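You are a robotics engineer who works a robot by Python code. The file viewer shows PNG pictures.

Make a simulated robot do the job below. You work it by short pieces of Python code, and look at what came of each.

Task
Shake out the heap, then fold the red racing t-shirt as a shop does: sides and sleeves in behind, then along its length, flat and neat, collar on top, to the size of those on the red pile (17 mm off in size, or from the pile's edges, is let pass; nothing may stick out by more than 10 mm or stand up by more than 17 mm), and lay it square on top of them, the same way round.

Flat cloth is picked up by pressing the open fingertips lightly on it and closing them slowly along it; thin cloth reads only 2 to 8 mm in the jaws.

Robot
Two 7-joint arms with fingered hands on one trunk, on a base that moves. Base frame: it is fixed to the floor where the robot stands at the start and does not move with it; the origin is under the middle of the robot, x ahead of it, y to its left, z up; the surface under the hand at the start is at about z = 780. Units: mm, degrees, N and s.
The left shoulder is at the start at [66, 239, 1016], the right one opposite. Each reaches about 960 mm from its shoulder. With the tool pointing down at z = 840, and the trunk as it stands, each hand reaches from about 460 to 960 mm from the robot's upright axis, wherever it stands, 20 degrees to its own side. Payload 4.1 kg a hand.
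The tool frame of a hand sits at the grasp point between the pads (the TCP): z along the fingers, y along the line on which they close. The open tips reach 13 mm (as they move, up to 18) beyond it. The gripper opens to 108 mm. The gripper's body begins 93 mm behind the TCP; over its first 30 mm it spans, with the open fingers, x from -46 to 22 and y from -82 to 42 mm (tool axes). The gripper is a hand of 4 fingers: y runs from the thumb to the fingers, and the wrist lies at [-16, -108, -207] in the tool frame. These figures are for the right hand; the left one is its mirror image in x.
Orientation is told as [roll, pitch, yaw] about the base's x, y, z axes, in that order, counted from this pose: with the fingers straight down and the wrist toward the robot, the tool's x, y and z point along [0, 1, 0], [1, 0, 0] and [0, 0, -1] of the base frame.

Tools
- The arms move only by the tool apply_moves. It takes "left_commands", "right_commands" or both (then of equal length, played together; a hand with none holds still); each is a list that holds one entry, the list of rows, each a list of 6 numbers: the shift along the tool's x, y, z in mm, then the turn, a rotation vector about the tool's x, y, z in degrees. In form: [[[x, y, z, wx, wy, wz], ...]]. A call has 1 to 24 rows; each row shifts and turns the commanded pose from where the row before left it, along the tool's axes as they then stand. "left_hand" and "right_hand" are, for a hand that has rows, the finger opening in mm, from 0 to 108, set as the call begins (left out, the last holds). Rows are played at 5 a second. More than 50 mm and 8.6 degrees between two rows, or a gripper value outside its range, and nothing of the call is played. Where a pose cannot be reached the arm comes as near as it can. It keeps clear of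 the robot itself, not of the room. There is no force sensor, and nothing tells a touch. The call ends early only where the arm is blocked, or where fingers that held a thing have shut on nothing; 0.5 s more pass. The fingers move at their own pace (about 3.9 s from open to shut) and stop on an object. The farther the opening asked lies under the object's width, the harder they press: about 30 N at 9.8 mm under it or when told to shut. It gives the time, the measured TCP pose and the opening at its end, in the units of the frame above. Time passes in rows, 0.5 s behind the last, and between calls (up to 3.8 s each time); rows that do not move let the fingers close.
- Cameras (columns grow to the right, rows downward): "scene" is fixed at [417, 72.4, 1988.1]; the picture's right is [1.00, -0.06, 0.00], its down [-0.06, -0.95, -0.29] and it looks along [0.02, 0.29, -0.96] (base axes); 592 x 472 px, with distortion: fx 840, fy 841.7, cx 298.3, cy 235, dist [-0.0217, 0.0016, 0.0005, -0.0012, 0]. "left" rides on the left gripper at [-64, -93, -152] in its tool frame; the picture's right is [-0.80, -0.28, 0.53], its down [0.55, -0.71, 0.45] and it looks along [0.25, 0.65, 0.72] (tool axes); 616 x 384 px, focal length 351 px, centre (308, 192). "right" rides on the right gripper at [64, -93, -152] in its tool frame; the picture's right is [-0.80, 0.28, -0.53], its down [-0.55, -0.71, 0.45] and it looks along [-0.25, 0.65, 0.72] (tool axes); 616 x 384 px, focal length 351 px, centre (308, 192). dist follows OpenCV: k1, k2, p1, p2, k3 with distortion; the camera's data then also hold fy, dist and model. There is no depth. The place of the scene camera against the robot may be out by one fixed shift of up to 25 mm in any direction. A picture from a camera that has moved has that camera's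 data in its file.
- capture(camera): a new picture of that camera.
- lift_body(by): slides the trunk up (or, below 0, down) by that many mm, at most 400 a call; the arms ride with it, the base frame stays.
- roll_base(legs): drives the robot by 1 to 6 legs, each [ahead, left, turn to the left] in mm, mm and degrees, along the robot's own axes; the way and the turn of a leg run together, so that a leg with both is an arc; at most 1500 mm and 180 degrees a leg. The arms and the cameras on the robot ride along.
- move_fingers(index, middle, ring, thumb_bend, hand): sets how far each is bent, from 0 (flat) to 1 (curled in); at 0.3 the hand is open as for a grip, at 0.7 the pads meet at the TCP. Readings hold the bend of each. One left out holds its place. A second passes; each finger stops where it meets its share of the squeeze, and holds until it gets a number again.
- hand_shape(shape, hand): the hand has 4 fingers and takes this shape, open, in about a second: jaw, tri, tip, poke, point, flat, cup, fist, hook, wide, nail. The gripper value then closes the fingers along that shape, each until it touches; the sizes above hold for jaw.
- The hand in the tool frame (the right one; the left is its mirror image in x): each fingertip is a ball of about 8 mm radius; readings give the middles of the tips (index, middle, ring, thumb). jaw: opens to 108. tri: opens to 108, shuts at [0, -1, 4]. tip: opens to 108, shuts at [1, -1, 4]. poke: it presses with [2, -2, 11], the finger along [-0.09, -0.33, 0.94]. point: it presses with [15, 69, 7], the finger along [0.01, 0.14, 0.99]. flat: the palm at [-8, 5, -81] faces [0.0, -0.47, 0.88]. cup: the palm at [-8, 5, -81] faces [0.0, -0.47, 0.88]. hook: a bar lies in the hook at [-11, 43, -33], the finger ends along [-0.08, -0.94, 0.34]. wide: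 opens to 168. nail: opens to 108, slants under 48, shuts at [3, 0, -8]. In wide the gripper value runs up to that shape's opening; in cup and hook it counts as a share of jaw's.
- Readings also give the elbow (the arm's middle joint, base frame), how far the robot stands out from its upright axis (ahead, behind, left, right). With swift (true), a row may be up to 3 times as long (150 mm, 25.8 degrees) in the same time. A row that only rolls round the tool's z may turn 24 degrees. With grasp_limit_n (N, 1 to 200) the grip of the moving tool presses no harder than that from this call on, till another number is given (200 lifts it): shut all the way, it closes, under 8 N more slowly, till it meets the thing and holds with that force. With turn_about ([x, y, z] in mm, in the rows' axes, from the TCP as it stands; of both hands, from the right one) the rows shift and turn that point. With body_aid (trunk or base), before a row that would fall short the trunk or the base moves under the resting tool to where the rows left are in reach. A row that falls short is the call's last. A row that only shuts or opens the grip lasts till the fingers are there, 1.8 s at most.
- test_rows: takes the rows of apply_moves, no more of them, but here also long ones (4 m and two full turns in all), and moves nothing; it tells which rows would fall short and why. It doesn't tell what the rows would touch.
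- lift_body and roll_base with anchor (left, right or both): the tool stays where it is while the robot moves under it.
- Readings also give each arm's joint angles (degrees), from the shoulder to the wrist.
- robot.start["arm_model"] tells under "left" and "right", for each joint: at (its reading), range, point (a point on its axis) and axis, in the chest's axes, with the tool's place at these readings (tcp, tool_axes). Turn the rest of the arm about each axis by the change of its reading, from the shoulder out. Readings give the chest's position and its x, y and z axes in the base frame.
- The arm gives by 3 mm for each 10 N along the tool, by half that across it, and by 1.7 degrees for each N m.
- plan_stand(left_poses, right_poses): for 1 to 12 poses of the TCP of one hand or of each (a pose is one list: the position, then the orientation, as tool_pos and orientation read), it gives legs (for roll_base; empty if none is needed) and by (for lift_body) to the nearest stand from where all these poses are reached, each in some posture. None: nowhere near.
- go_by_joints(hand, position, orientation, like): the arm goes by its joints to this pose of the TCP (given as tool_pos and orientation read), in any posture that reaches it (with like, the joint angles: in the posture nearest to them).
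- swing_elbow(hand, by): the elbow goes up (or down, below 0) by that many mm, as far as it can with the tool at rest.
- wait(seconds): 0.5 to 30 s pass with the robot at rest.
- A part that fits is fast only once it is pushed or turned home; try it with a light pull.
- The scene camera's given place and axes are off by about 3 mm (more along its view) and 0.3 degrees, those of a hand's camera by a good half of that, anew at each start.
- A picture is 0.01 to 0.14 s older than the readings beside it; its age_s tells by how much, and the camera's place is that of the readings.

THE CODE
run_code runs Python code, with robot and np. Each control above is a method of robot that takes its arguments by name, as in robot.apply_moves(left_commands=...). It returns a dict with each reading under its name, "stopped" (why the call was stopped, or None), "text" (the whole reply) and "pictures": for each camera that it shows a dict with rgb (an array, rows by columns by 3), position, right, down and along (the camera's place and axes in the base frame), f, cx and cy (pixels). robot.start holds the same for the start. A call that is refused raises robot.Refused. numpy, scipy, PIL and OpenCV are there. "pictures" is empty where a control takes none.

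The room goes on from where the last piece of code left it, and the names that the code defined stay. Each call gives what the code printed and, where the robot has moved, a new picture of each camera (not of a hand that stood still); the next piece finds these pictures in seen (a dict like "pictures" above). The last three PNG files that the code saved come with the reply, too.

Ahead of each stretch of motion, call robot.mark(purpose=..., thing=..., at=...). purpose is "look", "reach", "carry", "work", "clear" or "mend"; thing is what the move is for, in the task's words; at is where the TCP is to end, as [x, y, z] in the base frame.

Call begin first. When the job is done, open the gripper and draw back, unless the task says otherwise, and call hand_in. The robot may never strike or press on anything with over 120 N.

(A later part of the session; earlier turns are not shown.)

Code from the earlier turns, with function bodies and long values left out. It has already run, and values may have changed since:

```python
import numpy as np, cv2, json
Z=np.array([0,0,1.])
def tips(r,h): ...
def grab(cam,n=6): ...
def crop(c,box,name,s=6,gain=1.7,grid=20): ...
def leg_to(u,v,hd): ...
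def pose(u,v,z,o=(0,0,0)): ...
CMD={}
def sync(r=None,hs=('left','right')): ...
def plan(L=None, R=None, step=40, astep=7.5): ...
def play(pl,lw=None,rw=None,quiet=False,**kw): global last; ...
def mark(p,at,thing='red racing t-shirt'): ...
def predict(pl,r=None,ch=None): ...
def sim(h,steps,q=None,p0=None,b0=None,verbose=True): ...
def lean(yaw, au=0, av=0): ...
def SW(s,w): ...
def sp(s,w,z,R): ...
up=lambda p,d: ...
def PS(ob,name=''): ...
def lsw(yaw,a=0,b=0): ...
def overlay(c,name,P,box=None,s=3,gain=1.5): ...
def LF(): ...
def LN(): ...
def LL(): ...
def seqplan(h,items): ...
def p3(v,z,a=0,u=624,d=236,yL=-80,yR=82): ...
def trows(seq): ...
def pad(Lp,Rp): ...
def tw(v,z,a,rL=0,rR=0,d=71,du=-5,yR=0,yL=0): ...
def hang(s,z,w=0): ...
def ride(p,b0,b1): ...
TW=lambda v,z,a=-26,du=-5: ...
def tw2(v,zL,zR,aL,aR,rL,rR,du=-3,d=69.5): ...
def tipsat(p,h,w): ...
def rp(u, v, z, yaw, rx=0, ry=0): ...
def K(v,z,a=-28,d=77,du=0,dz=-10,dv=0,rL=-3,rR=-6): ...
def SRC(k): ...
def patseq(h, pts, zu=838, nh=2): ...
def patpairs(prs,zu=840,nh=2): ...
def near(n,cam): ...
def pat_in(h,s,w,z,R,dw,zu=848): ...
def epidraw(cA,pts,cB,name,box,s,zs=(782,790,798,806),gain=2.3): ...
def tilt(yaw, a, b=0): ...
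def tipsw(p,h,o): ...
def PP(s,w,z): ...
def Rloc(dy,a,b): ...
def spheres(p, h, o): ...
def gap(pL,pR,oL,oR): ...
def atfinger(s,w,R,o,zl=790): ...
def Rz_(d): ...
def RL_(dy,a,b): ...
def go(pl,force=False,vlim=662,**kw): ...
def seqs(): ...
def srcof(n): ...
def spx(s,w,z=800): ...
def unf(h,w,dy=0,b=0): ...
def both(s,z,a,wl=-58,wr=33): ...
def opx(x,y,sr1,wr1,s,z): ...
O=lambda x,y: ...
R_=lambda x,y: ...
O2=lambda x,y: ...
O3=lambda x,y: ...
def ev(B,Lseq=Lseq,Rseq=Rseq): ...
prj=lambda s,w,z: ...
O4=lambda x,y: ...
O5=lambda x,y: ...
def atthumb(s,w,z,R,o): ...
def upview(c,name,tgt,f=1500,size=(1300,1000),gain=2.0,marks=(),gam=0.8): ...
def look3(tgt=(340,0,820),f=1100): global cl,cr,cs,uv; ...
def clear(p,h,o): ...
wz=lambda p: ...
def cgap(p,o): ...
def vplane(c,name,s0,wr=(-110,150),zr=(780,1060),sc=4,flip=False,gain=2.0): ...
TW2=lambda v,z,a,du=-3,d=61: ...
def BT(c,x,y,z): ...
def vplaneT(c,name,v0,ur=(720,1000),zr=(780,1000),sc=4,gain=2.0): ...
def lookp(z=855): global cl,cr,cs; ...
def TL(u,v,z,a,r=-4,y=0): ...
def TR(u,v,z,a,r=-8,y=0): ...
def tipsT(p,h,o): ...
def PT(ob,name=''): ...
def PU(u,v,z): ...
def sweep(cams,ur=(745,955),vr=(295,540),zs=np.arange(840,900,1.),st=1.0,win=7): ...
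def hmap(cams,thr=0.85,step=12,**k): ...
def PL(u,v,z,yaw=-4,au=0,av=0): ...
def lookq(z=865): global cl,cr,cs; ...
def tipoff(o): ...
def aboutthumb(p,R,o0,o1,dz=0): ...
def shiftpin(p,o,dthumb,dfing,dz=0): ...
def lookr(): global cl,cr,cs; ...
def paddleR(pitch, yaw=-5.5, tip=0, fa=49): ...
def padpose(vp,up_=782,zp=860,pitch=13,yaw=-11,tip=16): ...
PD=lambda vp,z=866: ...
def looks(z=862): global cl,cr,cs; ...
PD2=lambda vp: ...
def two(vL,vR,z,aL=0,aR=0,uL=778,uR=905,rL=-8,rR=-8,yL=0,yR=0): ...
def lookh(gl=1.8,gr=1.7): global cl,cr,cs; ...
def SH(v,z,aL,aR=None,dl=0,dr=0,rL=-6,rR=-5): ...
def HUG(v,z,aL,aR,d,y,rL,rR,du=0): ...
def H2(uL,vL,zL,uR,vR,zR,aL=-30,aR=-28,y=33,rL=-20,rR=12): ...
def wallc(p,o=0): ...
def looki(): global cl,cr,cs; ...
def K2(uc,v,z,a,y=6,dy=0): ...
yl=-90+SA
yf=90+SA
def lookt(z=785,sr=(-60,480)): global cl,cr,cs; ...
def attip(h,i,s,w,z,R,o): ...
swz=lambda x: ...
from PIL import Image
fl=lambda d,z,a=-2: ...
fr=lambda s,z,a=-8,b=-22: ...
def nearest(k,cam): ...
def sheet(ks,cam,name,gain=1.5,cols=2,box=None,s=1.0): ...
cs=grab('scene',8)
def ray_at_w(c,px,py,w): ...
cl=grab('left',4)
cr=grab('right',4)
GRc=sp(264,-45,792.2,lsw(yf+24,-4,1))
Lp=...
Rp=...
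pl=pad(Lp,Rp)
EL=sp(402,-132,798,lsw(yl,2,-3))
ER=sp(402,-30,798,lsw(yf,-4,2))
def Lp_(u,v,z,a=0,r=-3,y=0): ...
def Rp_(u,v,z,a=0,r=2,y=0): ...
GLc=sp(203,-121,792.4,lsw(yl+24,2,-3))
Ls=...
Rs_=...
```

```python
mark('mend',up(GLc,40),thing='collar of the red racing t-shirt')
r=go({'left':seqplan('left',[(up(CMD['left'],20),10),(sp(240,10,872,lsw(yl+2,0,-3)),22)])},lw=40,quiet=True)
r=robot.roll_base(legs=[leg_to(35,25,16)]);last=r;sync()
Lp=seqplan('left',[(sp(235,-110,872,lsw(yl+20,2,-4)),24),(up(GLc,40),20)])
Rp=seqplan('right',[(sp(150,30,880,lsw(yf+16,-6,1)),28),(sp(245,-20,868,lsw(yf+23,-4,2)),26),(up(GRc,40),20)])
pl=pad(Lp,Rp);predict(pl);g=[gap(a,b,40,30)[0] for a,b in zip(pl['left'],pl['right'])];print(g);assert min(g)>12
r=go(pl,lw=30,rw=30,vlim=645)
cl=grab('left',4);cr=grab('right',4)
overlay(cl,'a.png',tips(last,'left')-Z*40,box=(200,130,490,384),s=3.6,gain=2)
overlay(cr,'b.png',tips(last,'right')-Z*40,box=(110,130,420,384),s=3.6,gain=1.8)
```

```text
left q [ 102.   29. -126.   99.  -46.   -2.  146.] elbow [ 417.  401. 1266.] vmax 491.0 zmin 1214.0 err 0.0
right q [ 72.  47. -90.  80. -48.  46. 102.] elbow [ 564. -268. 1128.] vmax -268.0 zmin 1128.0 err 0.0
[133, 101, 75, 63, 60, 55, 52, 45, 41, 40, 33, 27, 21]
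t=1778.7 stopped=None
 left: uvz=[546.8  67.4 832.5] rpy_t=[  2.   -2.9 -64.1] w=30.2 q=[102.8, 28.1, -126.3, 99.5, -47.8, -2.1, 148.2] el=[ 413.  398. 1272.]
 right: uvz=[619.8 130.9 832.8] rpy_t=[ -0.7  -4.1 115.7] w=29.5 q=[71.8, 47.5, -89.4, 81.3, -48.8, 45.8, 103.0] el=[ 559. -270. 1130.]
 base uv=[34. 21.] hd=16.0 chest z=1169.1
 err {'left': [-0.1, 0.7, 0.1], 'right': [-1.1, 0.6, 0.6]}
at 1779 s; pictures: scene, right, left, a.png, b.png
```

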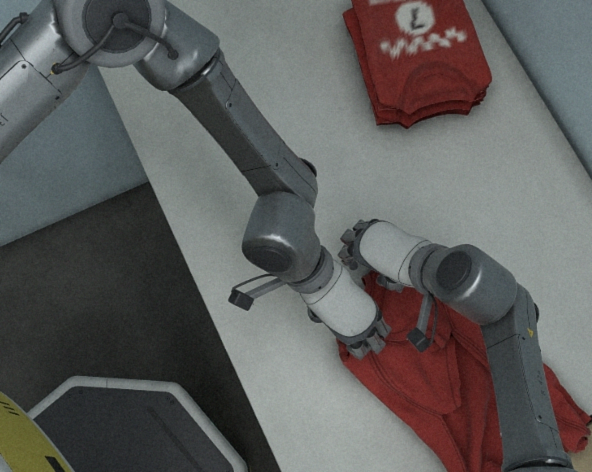

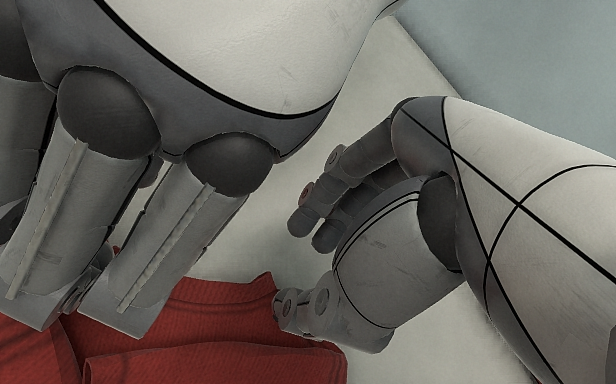

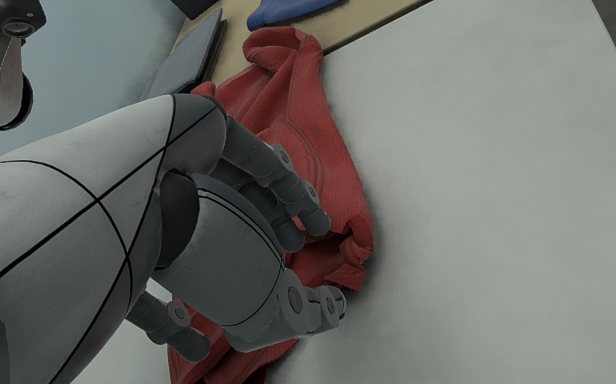

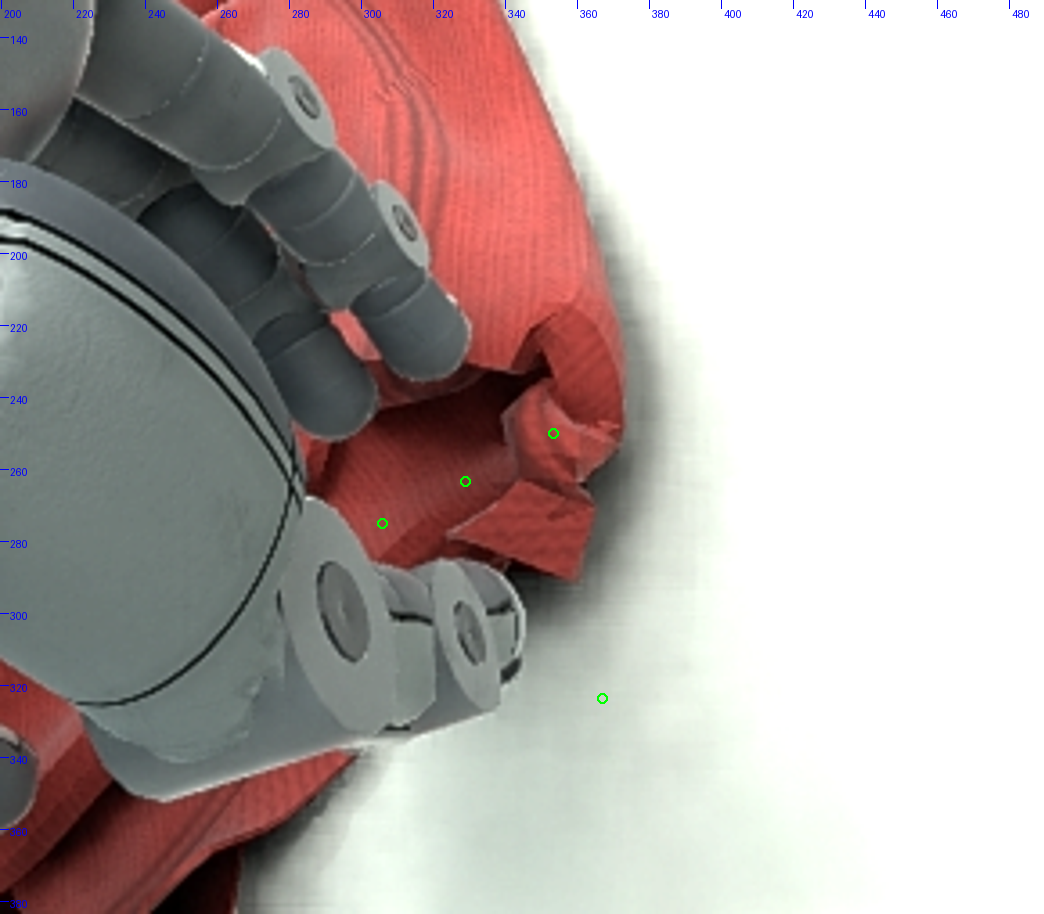

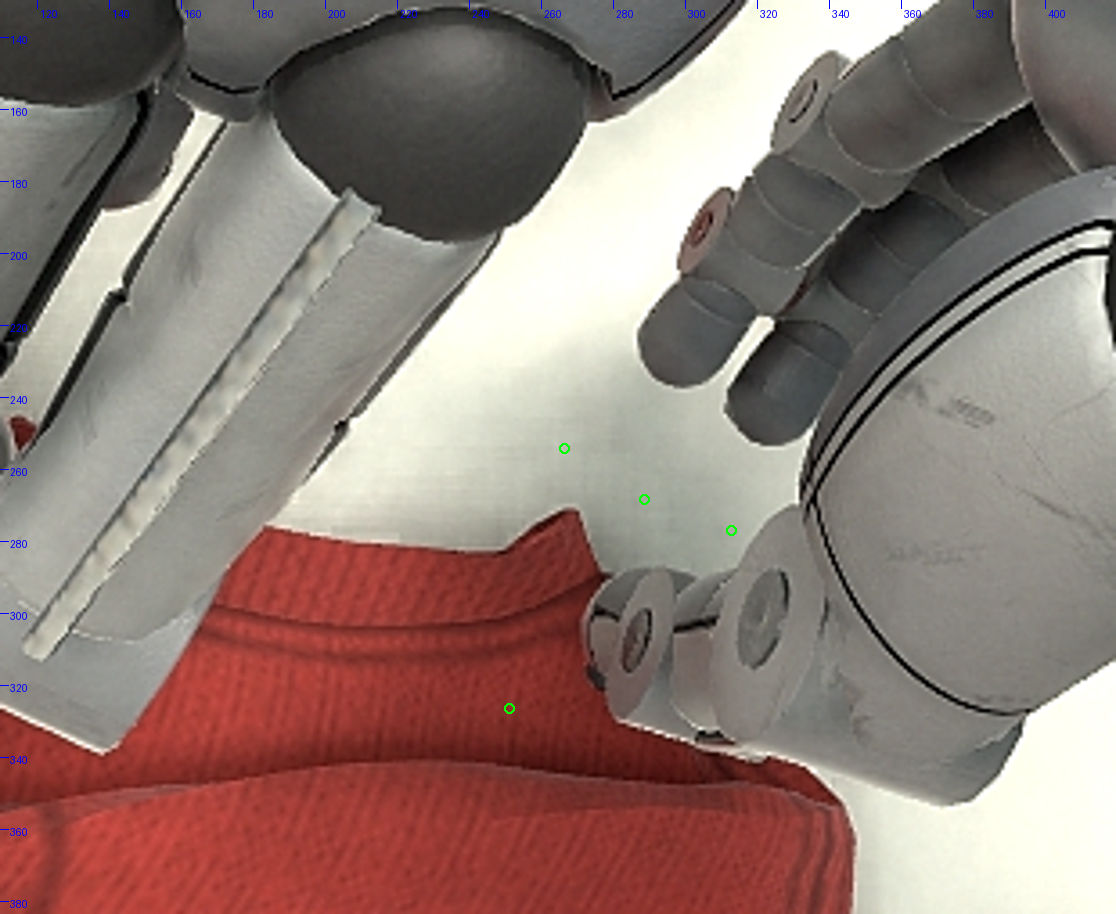

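```python
GLc=sp(201,-120,792.2,GLc[1]);GRc=sp(264,-45,792,GRc[1])
r=go(plan(L=[up(GLc,12),GLc],R=[up(GRc,12),GRc],step=[14,5]),quiet=True)
GL2=sp(196,-118,792,GLc[1]);GR2=sp(258,-42.5,791.6,GRc[1])
pl=plan(L=[GL2],R=[GR2],step=1.4);pl={h:pl[h]+[pl[h][-1]]*3 for h in pl}
r=play(pl,lw=0,rw=0,quiet=True)
Lw=[sp(204,-118,802,GLc[1]),sp(262,-116,805,lsw(yl+12,6,-3))];Rw=[sp(261,-41,801,GRc[1]),sp(296,-22,803,lsw(yf+10,2,2))]
mark('mend',sp(394,-122,800,GLc[1]))
pl=plan(L=Lw,R=Rw,step=[7,11],astep=3);print([gap(a,b,0,0)[0] for a,b in zip(pl['left'],pl['right'])])
r=go(pl,vlim=645)
lookt()
crop(cl,(200,0,520,384),'a.png',s=2.8,gain=2);crop(cr,(0,130,420,384),'b.png',s=2.8,gain=1.8)
```

```text
[21, 21, 22, 24, 25, 27, 29, 32]
t=1785.1 stopped=None
 left: uvz=[549.3 126.5 805.2] rpy_t=[  1.9  -6.6 -76.2] w=0.0 q=[78.5, 40.8, -103.0, 93.4, -53.5, 20.1, 121.7] el=[ 360.  507. 1147.]
 right: uvz=[642.4 163.9 803.6] rpy_t=[  2.    1.5 101.9] w=0.0 q=[76.1, 41.1, -96.3, 74.8, -51.6, 38.9, 119.5] el=[ 569. -222. 1136.]
 base uv=[34. 21.] hd=16.0 chest z=1168.8
 err {'left': [-0.6, 0.8, 0.2], 'right': [-0.3, 0.8, 0.6]}
{10: (-104, 111), 40: (-109, 25), 70: (-114, 37), 100: (-120, 49), 130: (-127, 59), 160: (-133, 67), 190: (-139, 58), 220: (-144, 37), 250: (-146, 10), 280: (-54, -21)}
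at 1785 s; pictures: scene, right, left, o.png, a.png, b.png
```

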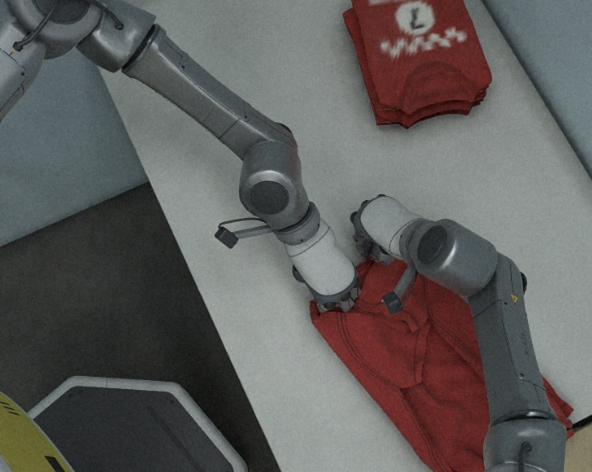

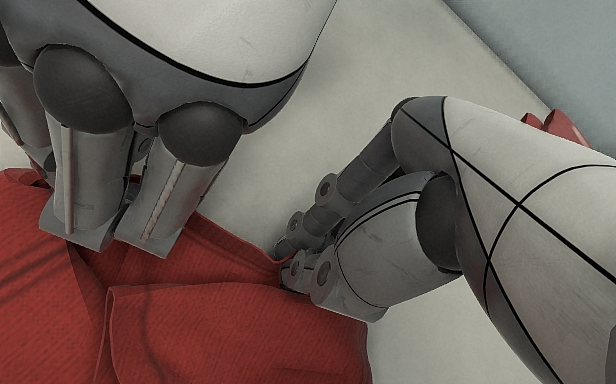

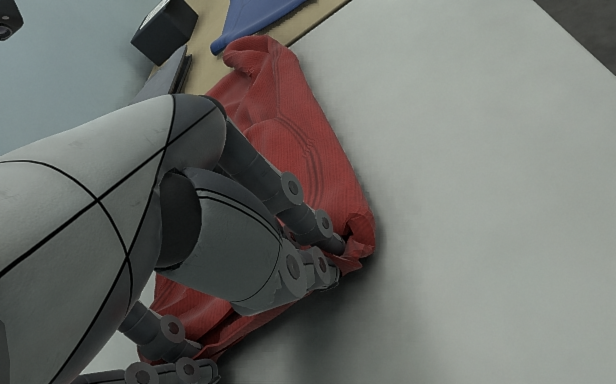

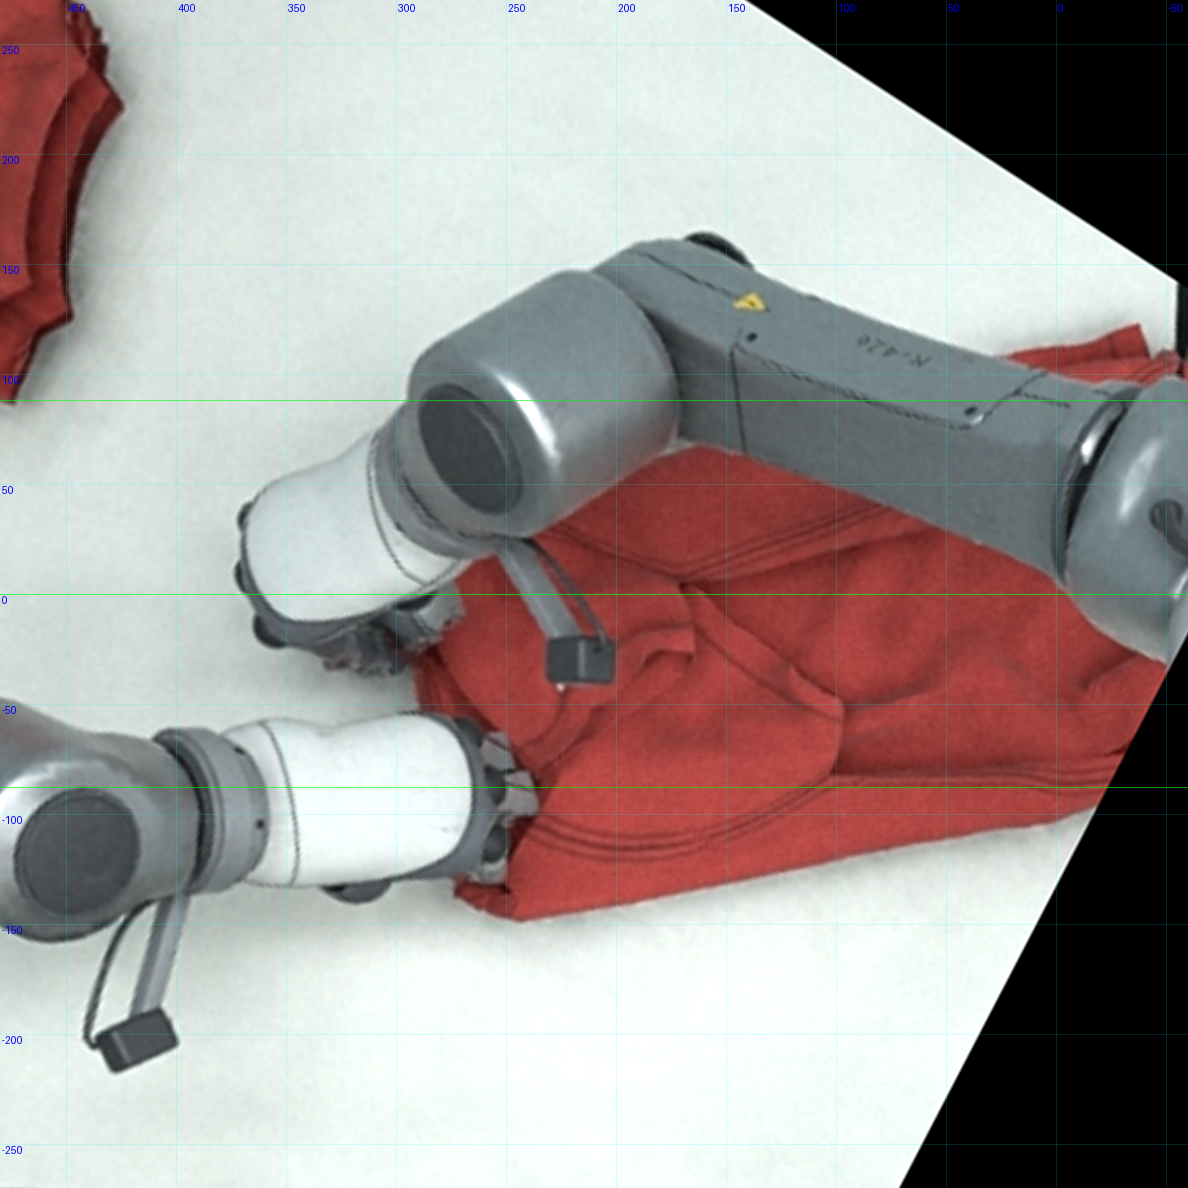

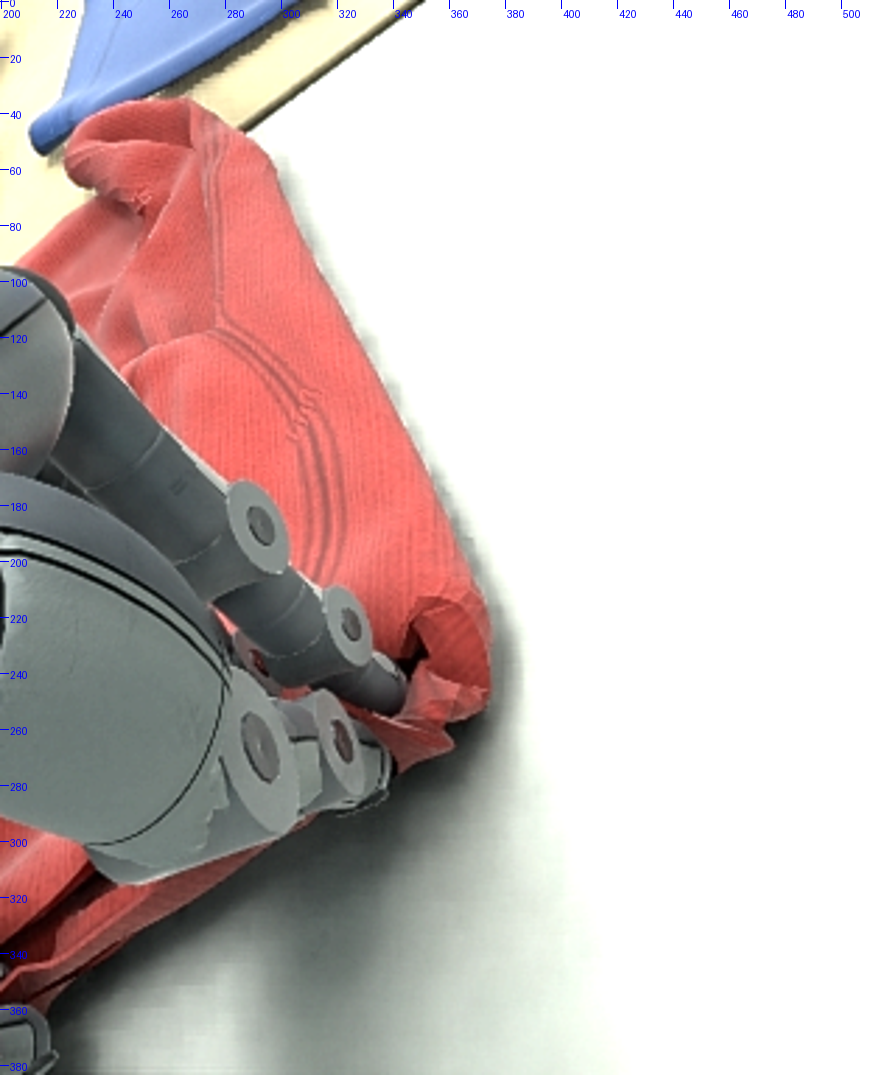

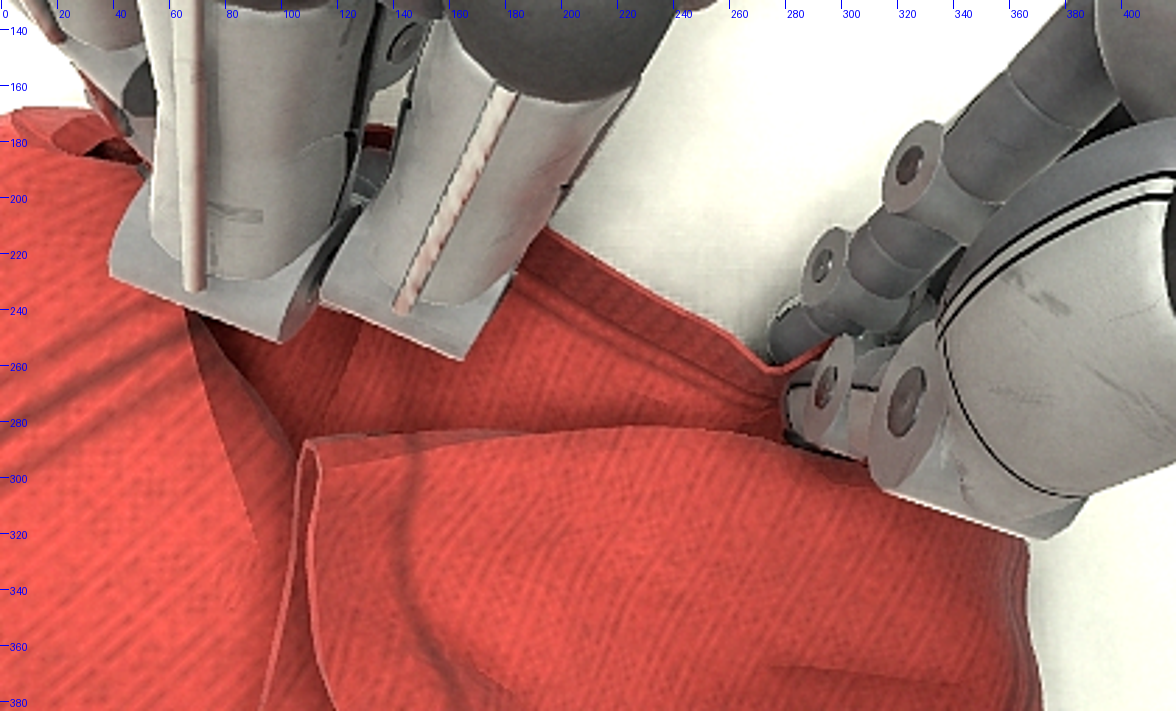

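```python
Lw=[sp(335,-114,805,lsw(yl+0,7,-3)),sp(400,-118,803,lsw(yl-8,7,-3))];Rw=[sp(345,-15,804,lsw(yf-2,4,2)),sp(404,-17,803,lsw(yf-8,5,2))]
pl=plan(L=Lw,R=Rw,step=12,astep=3);print([gap(a,b,0,0)[0] for a,b in zip(pl['left'],pl['right'])]);predict(pl)
r=go(pl,vlim=645)
lookt()
crop(cl,(200,0,520,384),'a.png',s=2.8,gain=2);crop(cr,(0,130,420,384),'b.png',s=2.8,gain=1.8)
```

```text
[32, 32, 32, 32, 32, 33, 34, 34, 34, 34, 34, 34, 34]
left q [ 67.  51. -90.  84. -44.  50.  83.] elbow [ 297.  565. 1112.] vmax 565.0 zmin 1112.0 err 0.0
right q [  87.   26. -107.   65.  -55.   30.  149.] elbow [ 570. -107. 1164.] vmax -107.0 zmin 1135.0 err 0.0
t=1789.0 stopped=None
 left: uvz=[542.9 264.8 802.9] rpy_t=[  4.   -6.7 -96.1] w=0.0 q=[67.0, 51.3, -90.2, 84.3, -44.8, 49.4, 84.1] el=[ 293.  568. 1112.]
 right: uvz=[644.2 272.  803.4] rpy_t=[ 1.3  5.1 84.2] w=0.0 q=[86.8, 26.3, -107.3, 65.6, -54.7, 29.2, 149.3] el=[ 568. -109. 1169.]
 base uv=[34. 21.] hd=16.0 chest z=1168.8
 err {'left': [-0.2, 1.2, -0.1], 'right': [0.3, 0.8, 0.4]}
{70: (-159, -92), 100: (-162, -76), 130: (-167, -14), 160: (-167, 13), 190: (-164, 27), 220: (-161, 38), 250: (-160, 37), 280: (-159, 35), 310: (-158, 35), 340: (-157, 23), 370: (-155, -6), 400: (-147, -24)}
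at 1789 s; pictures: scene, right, left, o.png, a.png, b.png
```

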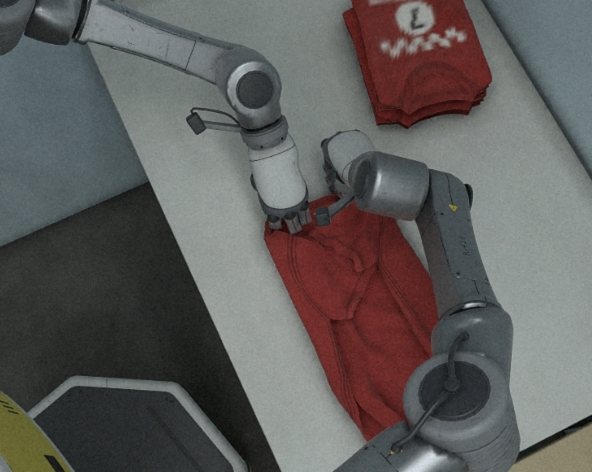

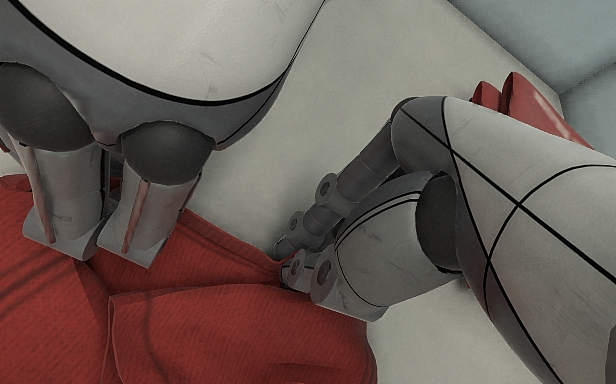

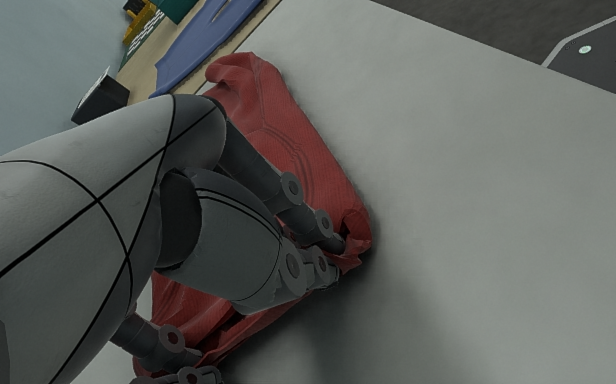

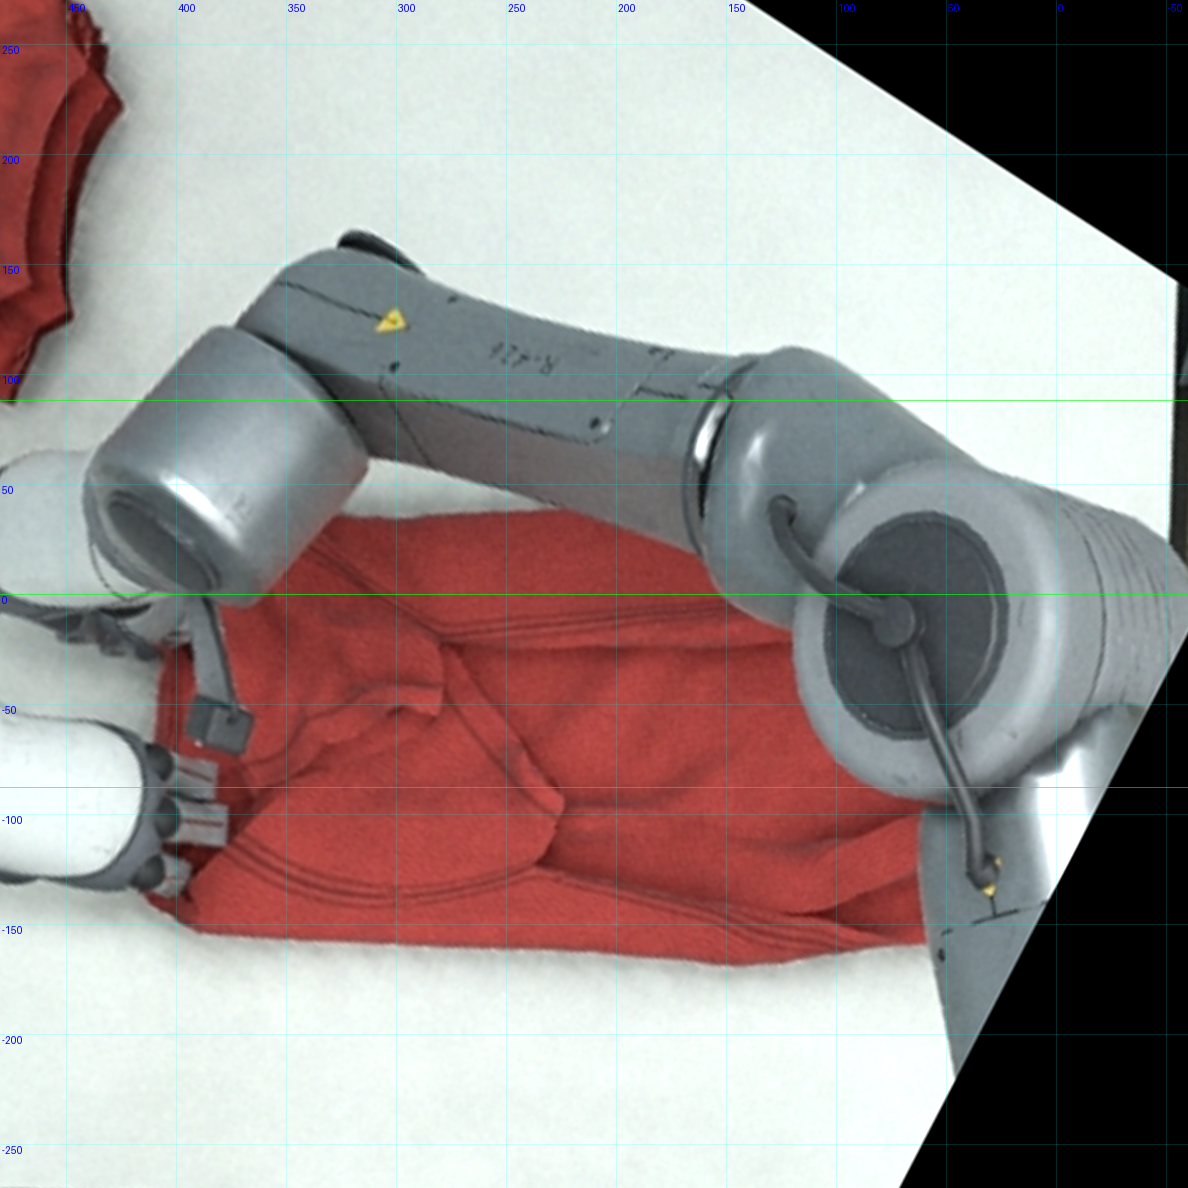

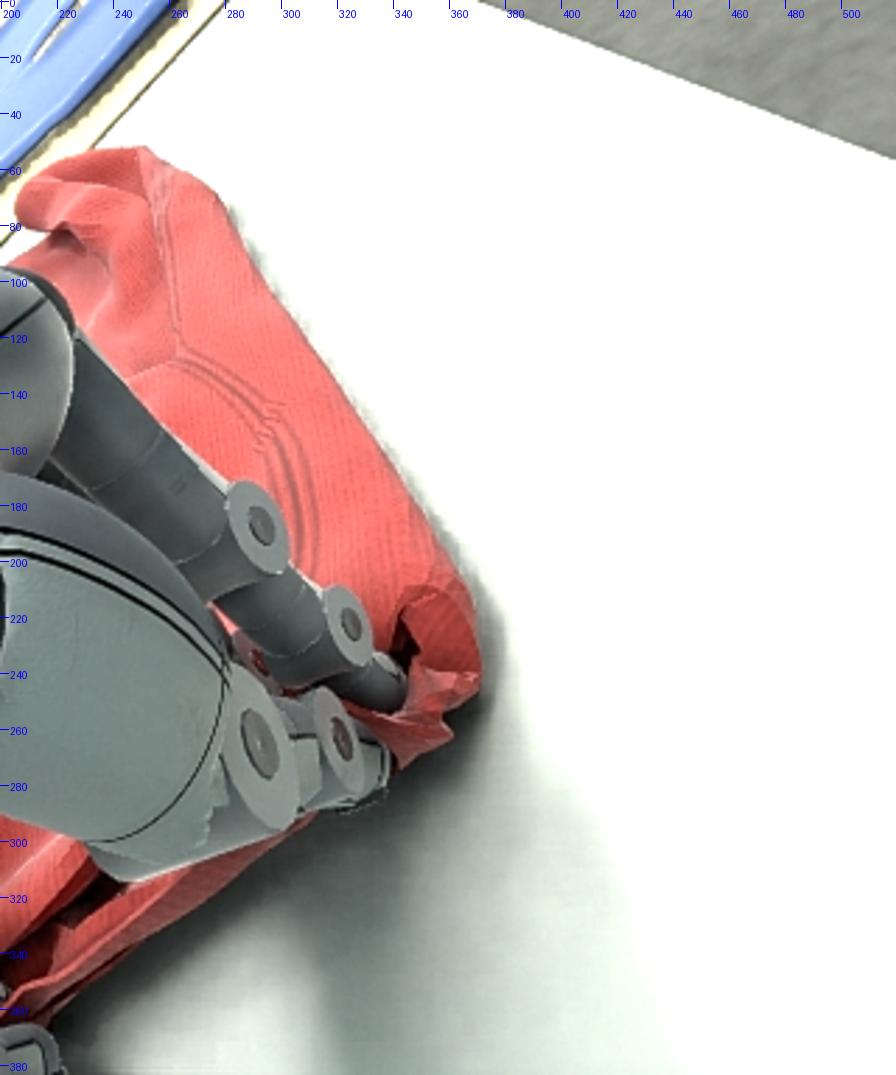

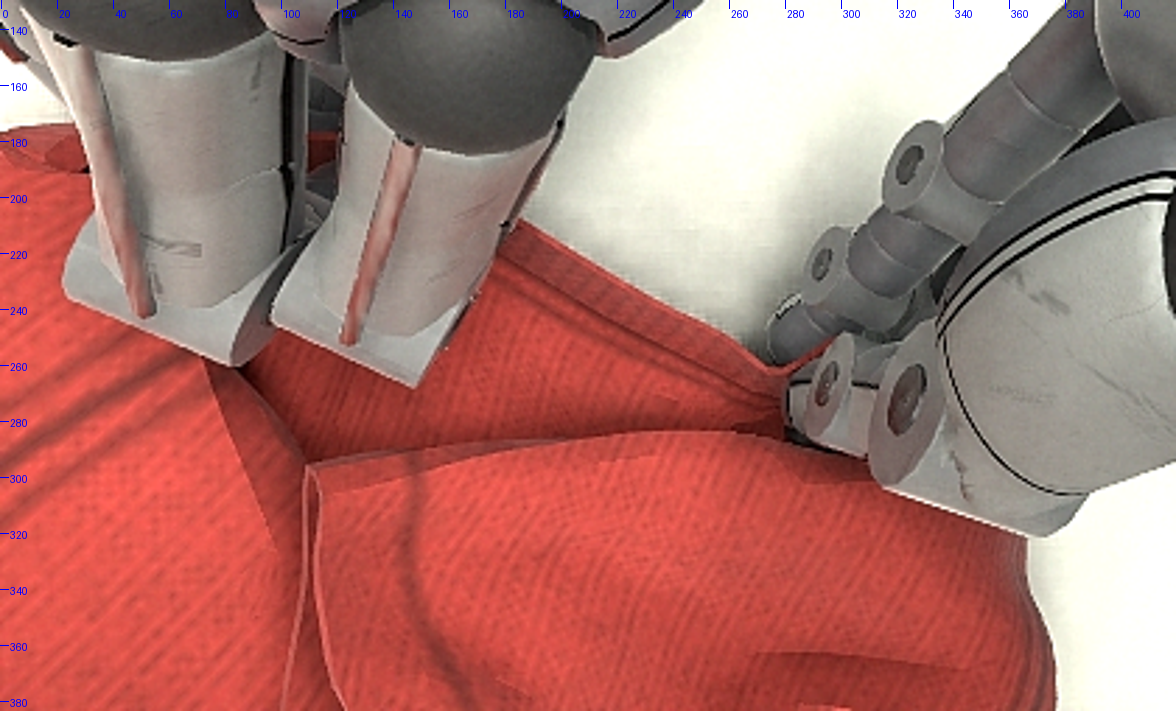

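```python
fl=lambda s,z,a:sp(s,-118,z,lsw(yl-8,a,-3))
fr=lambda s,z,a:sp(s,-17,z,lsw(yf-8,a,2))
Lw=[fl(402,802,6),fl(404,802,4),fl(407,803,2),fl(411,803,0),fl(416,804,-2),fl(424,805,-4),fl(434,807,-5),fl(442,816,-5),fl(442,838,-4),fl(428,868,-3)]
Rw=[fr(406,802,4),fr(408,802,2),fr(411,803,0),fr(415,803,-2),fr(420,804,-4),fr(428,805,-6),fr(436,807,-6),fr(442,817,-6),fr(440,840,-5),fr(420,872,-4)]
print(min(gap(a,b,30,30)[0] for a,b in zip(Lw,Rw)),tipsT(Rw[7],'right',30))
mark('clear',Rw[-1])
r=go({'left':Lw,'right':Rw},lw=28,rw=28,quiet=True)
HL=sp(400,-215,905,lsw(yl+0,-2,-6));HR=sp(-10,50,900,lsw(yf+4,-6,0))
pl=plan(L=[sp(415,-170,895,lsw(yl-4,-2,-5)),HL],R=[sp(250,40,905,lsw(yf-2,-4,0)),HR],step=36,astep=5);predict(pl)
r=go(pl,vlim=645)
lookt(sr=(-60,480))
crop(cr,(0,0,400,384),'b.png',s=2.8,gain=1.6)
```

```text
34 [[636.0, 333.0, 816.0], [655.0, 331.0, 815.0], [673.0, 329.0, 818.0], [641.0, 286.0, 812.0]]
left q [ 83.  67. -98. 115. -61.  37. 117.] elbow [ 244.  606. 1232.] vmax 606.0 zmin 1189.0 err 0.0
right q [ 63.  76. -82.  77. -35.  57.  90.] elbow [ 478. -438. 1176.] vmax -165.0 zmin 1175.0 err 0.0
t=1796.2 stopped=None
 left: uvz=[445.8 260.8 904.7] rpy_t=[  6.3   2.  -88. ] w=29.2 q=[82.9, 67.4, -97.9, 115.2, -62.1, 37.0, 117.3] el=[ 239.  608. 1232.]
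 right: uvz=[ 724.4 -139.6  901.4] rpy_t=[-0.4 -5.8 96.1] w=29.2 q=[62.6, 76.2, -81.4, 78.1, -36.0, 57.2, 90.5] el=[ 473. -439. 1178.]
 base uv=[34. 21.] hd=16.0 chest z=1168.8
 err {'left': [-0.4, 0.6, -0.3], 'right': [-0.9, 0.6, 1.4]}
{10: (-126, -102), 40: (-150, 28), 70: (-160, 43), 100: (-163, 45), 130: (-168, 48), 160: (-167, 45), 190: (-165, 41), 220: (-162, 39), 250: (-162, 38), 280: (-160, 37), 310: (-158, 36), 340: (-157, 36), 370: (-155, 40), 400: (-146, 39)}
at 1796 s; pictures: scene, right, left, o.png, b.png
```

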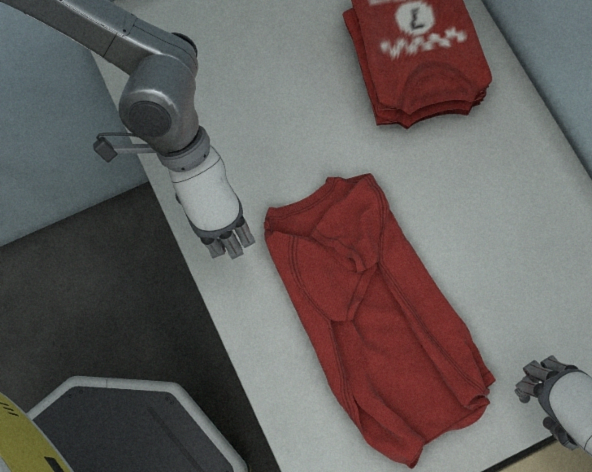

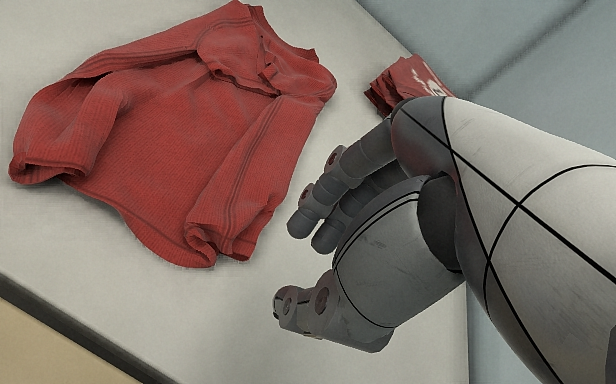

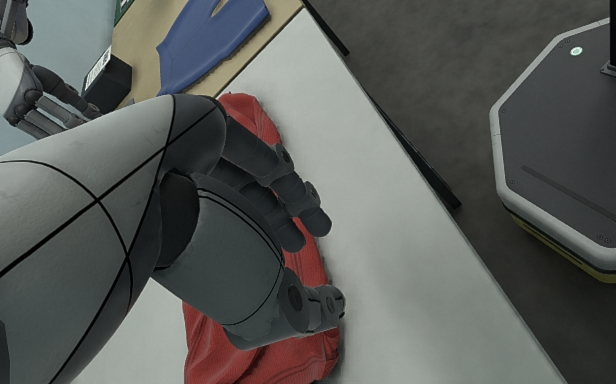

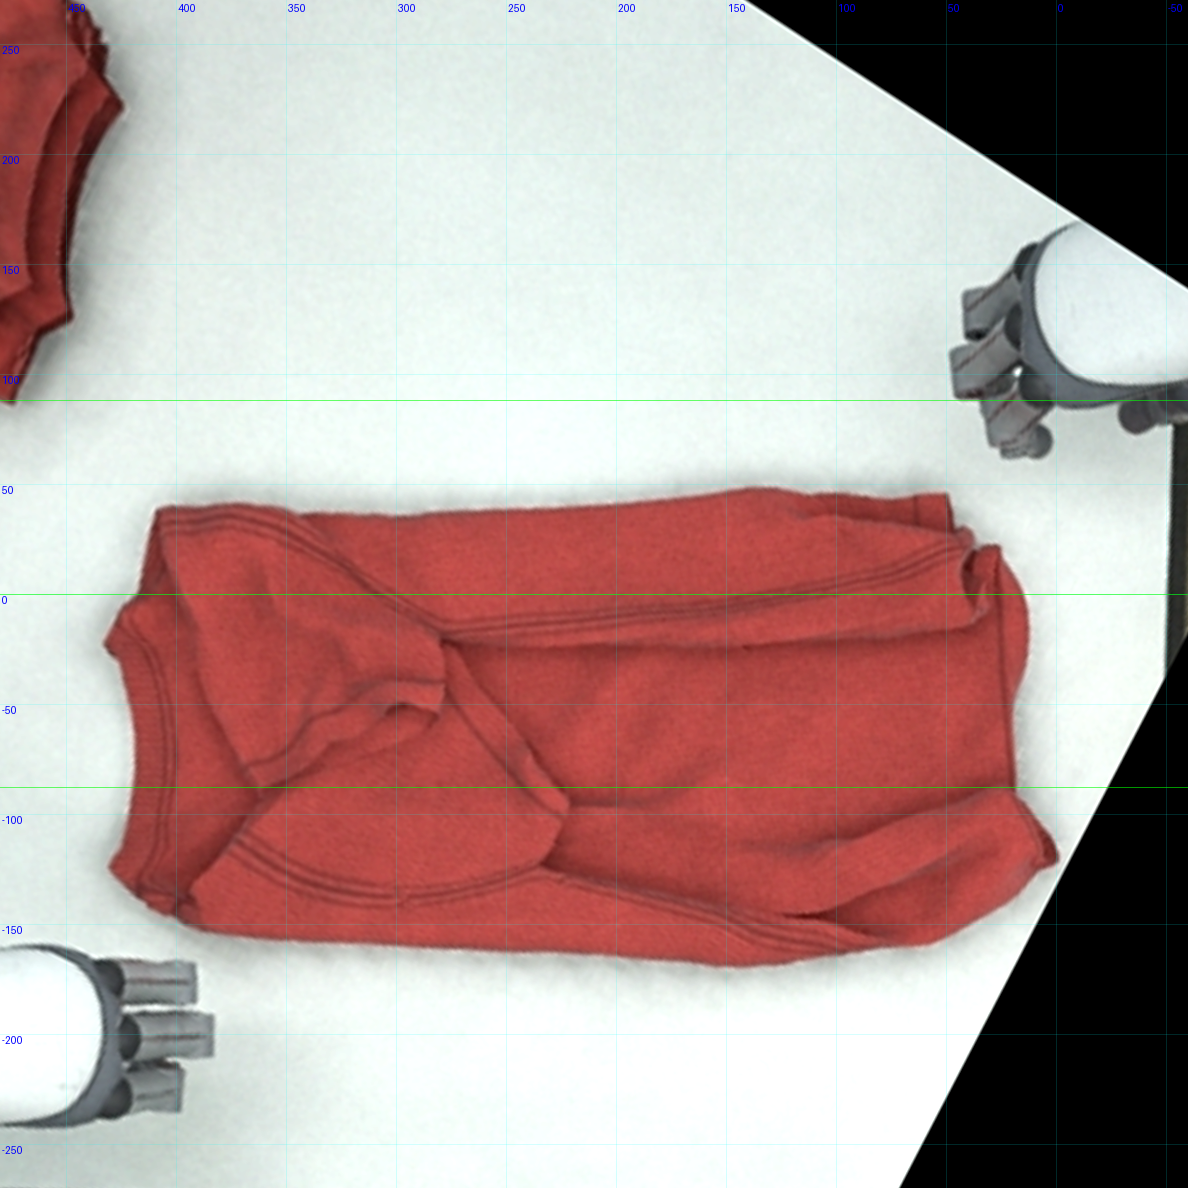

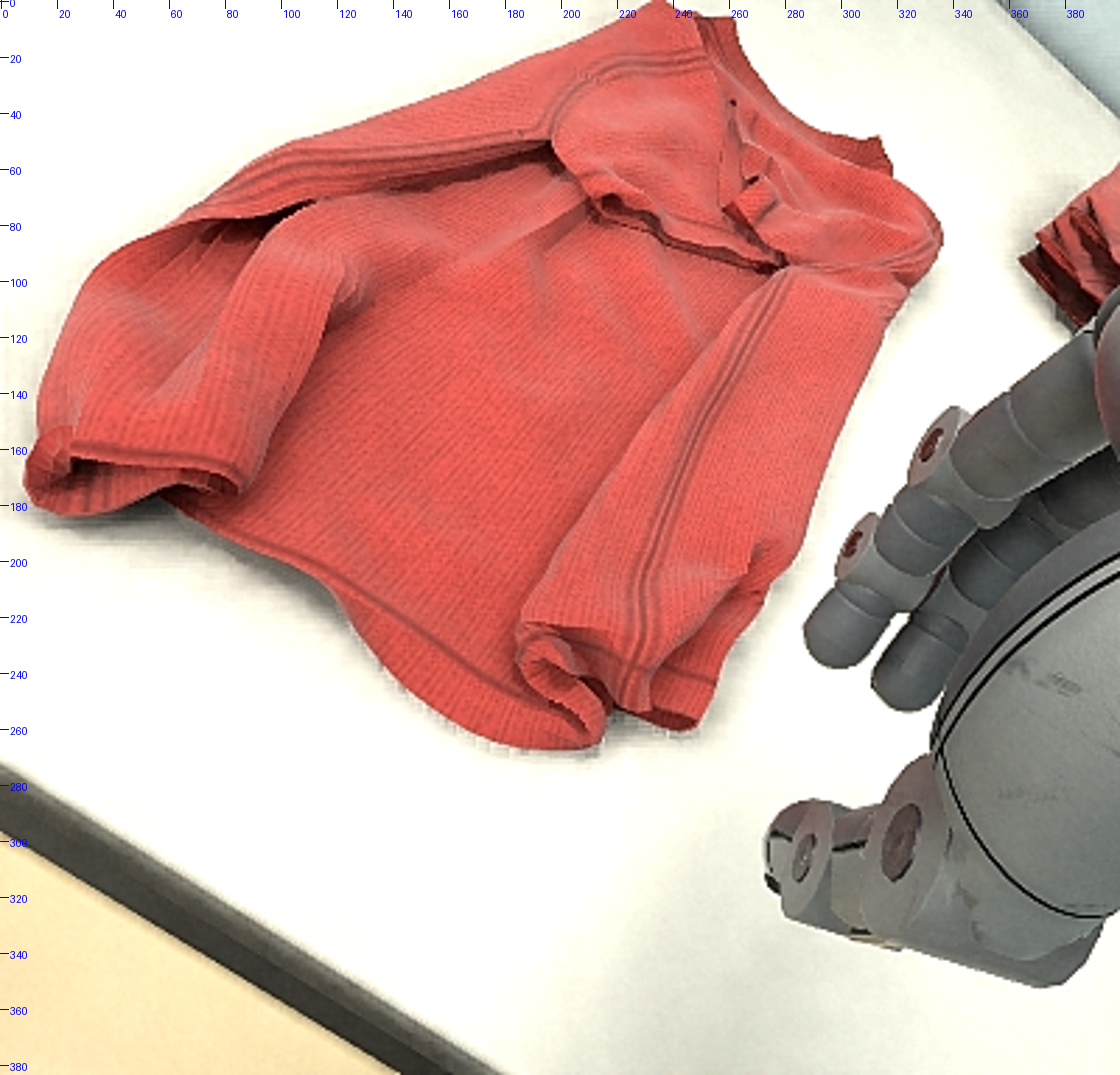

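```python
SO=SW(0,-73).copy();print(SO)   # new axis: w=0 through the collar centre
HL=sp(-8,-70,868,lsw(yl-4,-4,-4));HR=sp(15,105,868,lsw(yf+4,-6,0))
pl=pad(seqplan('left',[(sp(150,-120,900,lsw(yl-2,-3,-6)),36),(HL,30)]),seqplan('right',[(HR,8)]));predict(pl);print(min(gap(a,b,30,30)[0] for a,b in zip(pl['left'],pl['right'])))
mark('mend',HL,thing='hem corners of the red racing t-shirt')
r=go(pl,vlim=645)
lookt()
crop(cl,(230,150,520,384),'a.png',s=4,gain=2);crop(cr,(0,0,400,384),'b.png',s=2.8,gain=1.6)
```

```text
[ 602.04446963 -134.54766326]
left q [ 96.   4. -97.  71. -63.  37. 143.] elbow [ 447.  249. 1190.] vmax 586.0 zmin 1190.0 err 0.0
right q [ 60.  74. -82.  81. -37.  52.  92.] elbow [ 480. -436. 1160.] vmax -436.0 zmin 1160.0 err 0.0
77
t=1799.5 stopped=None
 left: uvz=[ 532.5 -144.4  868.4] rpy_t=[  3.7   4.4 -91.9] w=29.2 q=[96.9, 3.8, -97.5, 72.0, -62.3, 36.1, 143.6] el=[ 444.  250. 1196.]
 right: uvz=[ 705.6 -114.4  869.6] rpy_t=[-0.4 -5.8 96.1] w=29.2 q=[60.5, 74.5, -82.0, 82.2, -37.9, 51.2, 92.2] el=[ 476. -436. 1165.]
 base uv=[34. 21.] hd=16.0 chest z=1169.7
 err {'left': [0.1, 0.6, 0.4], 'right': [-0.8, 1.5, 1.6]}
{40: (-77, 101), 70: (41, 116), 100: (-90, 119), 130: (-95, 121), 160: (-95, 118), 190: (-92, 115), 220: (-90, 112), 250: (-89, 111), 280: (-87, 110), 310: (-85, 109), 340: (-84, 109), 370: (-82, 114), 400: (38, 112)}
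at 1799 s; pictures: scene, right, left, o.png, a.png, b.png
```

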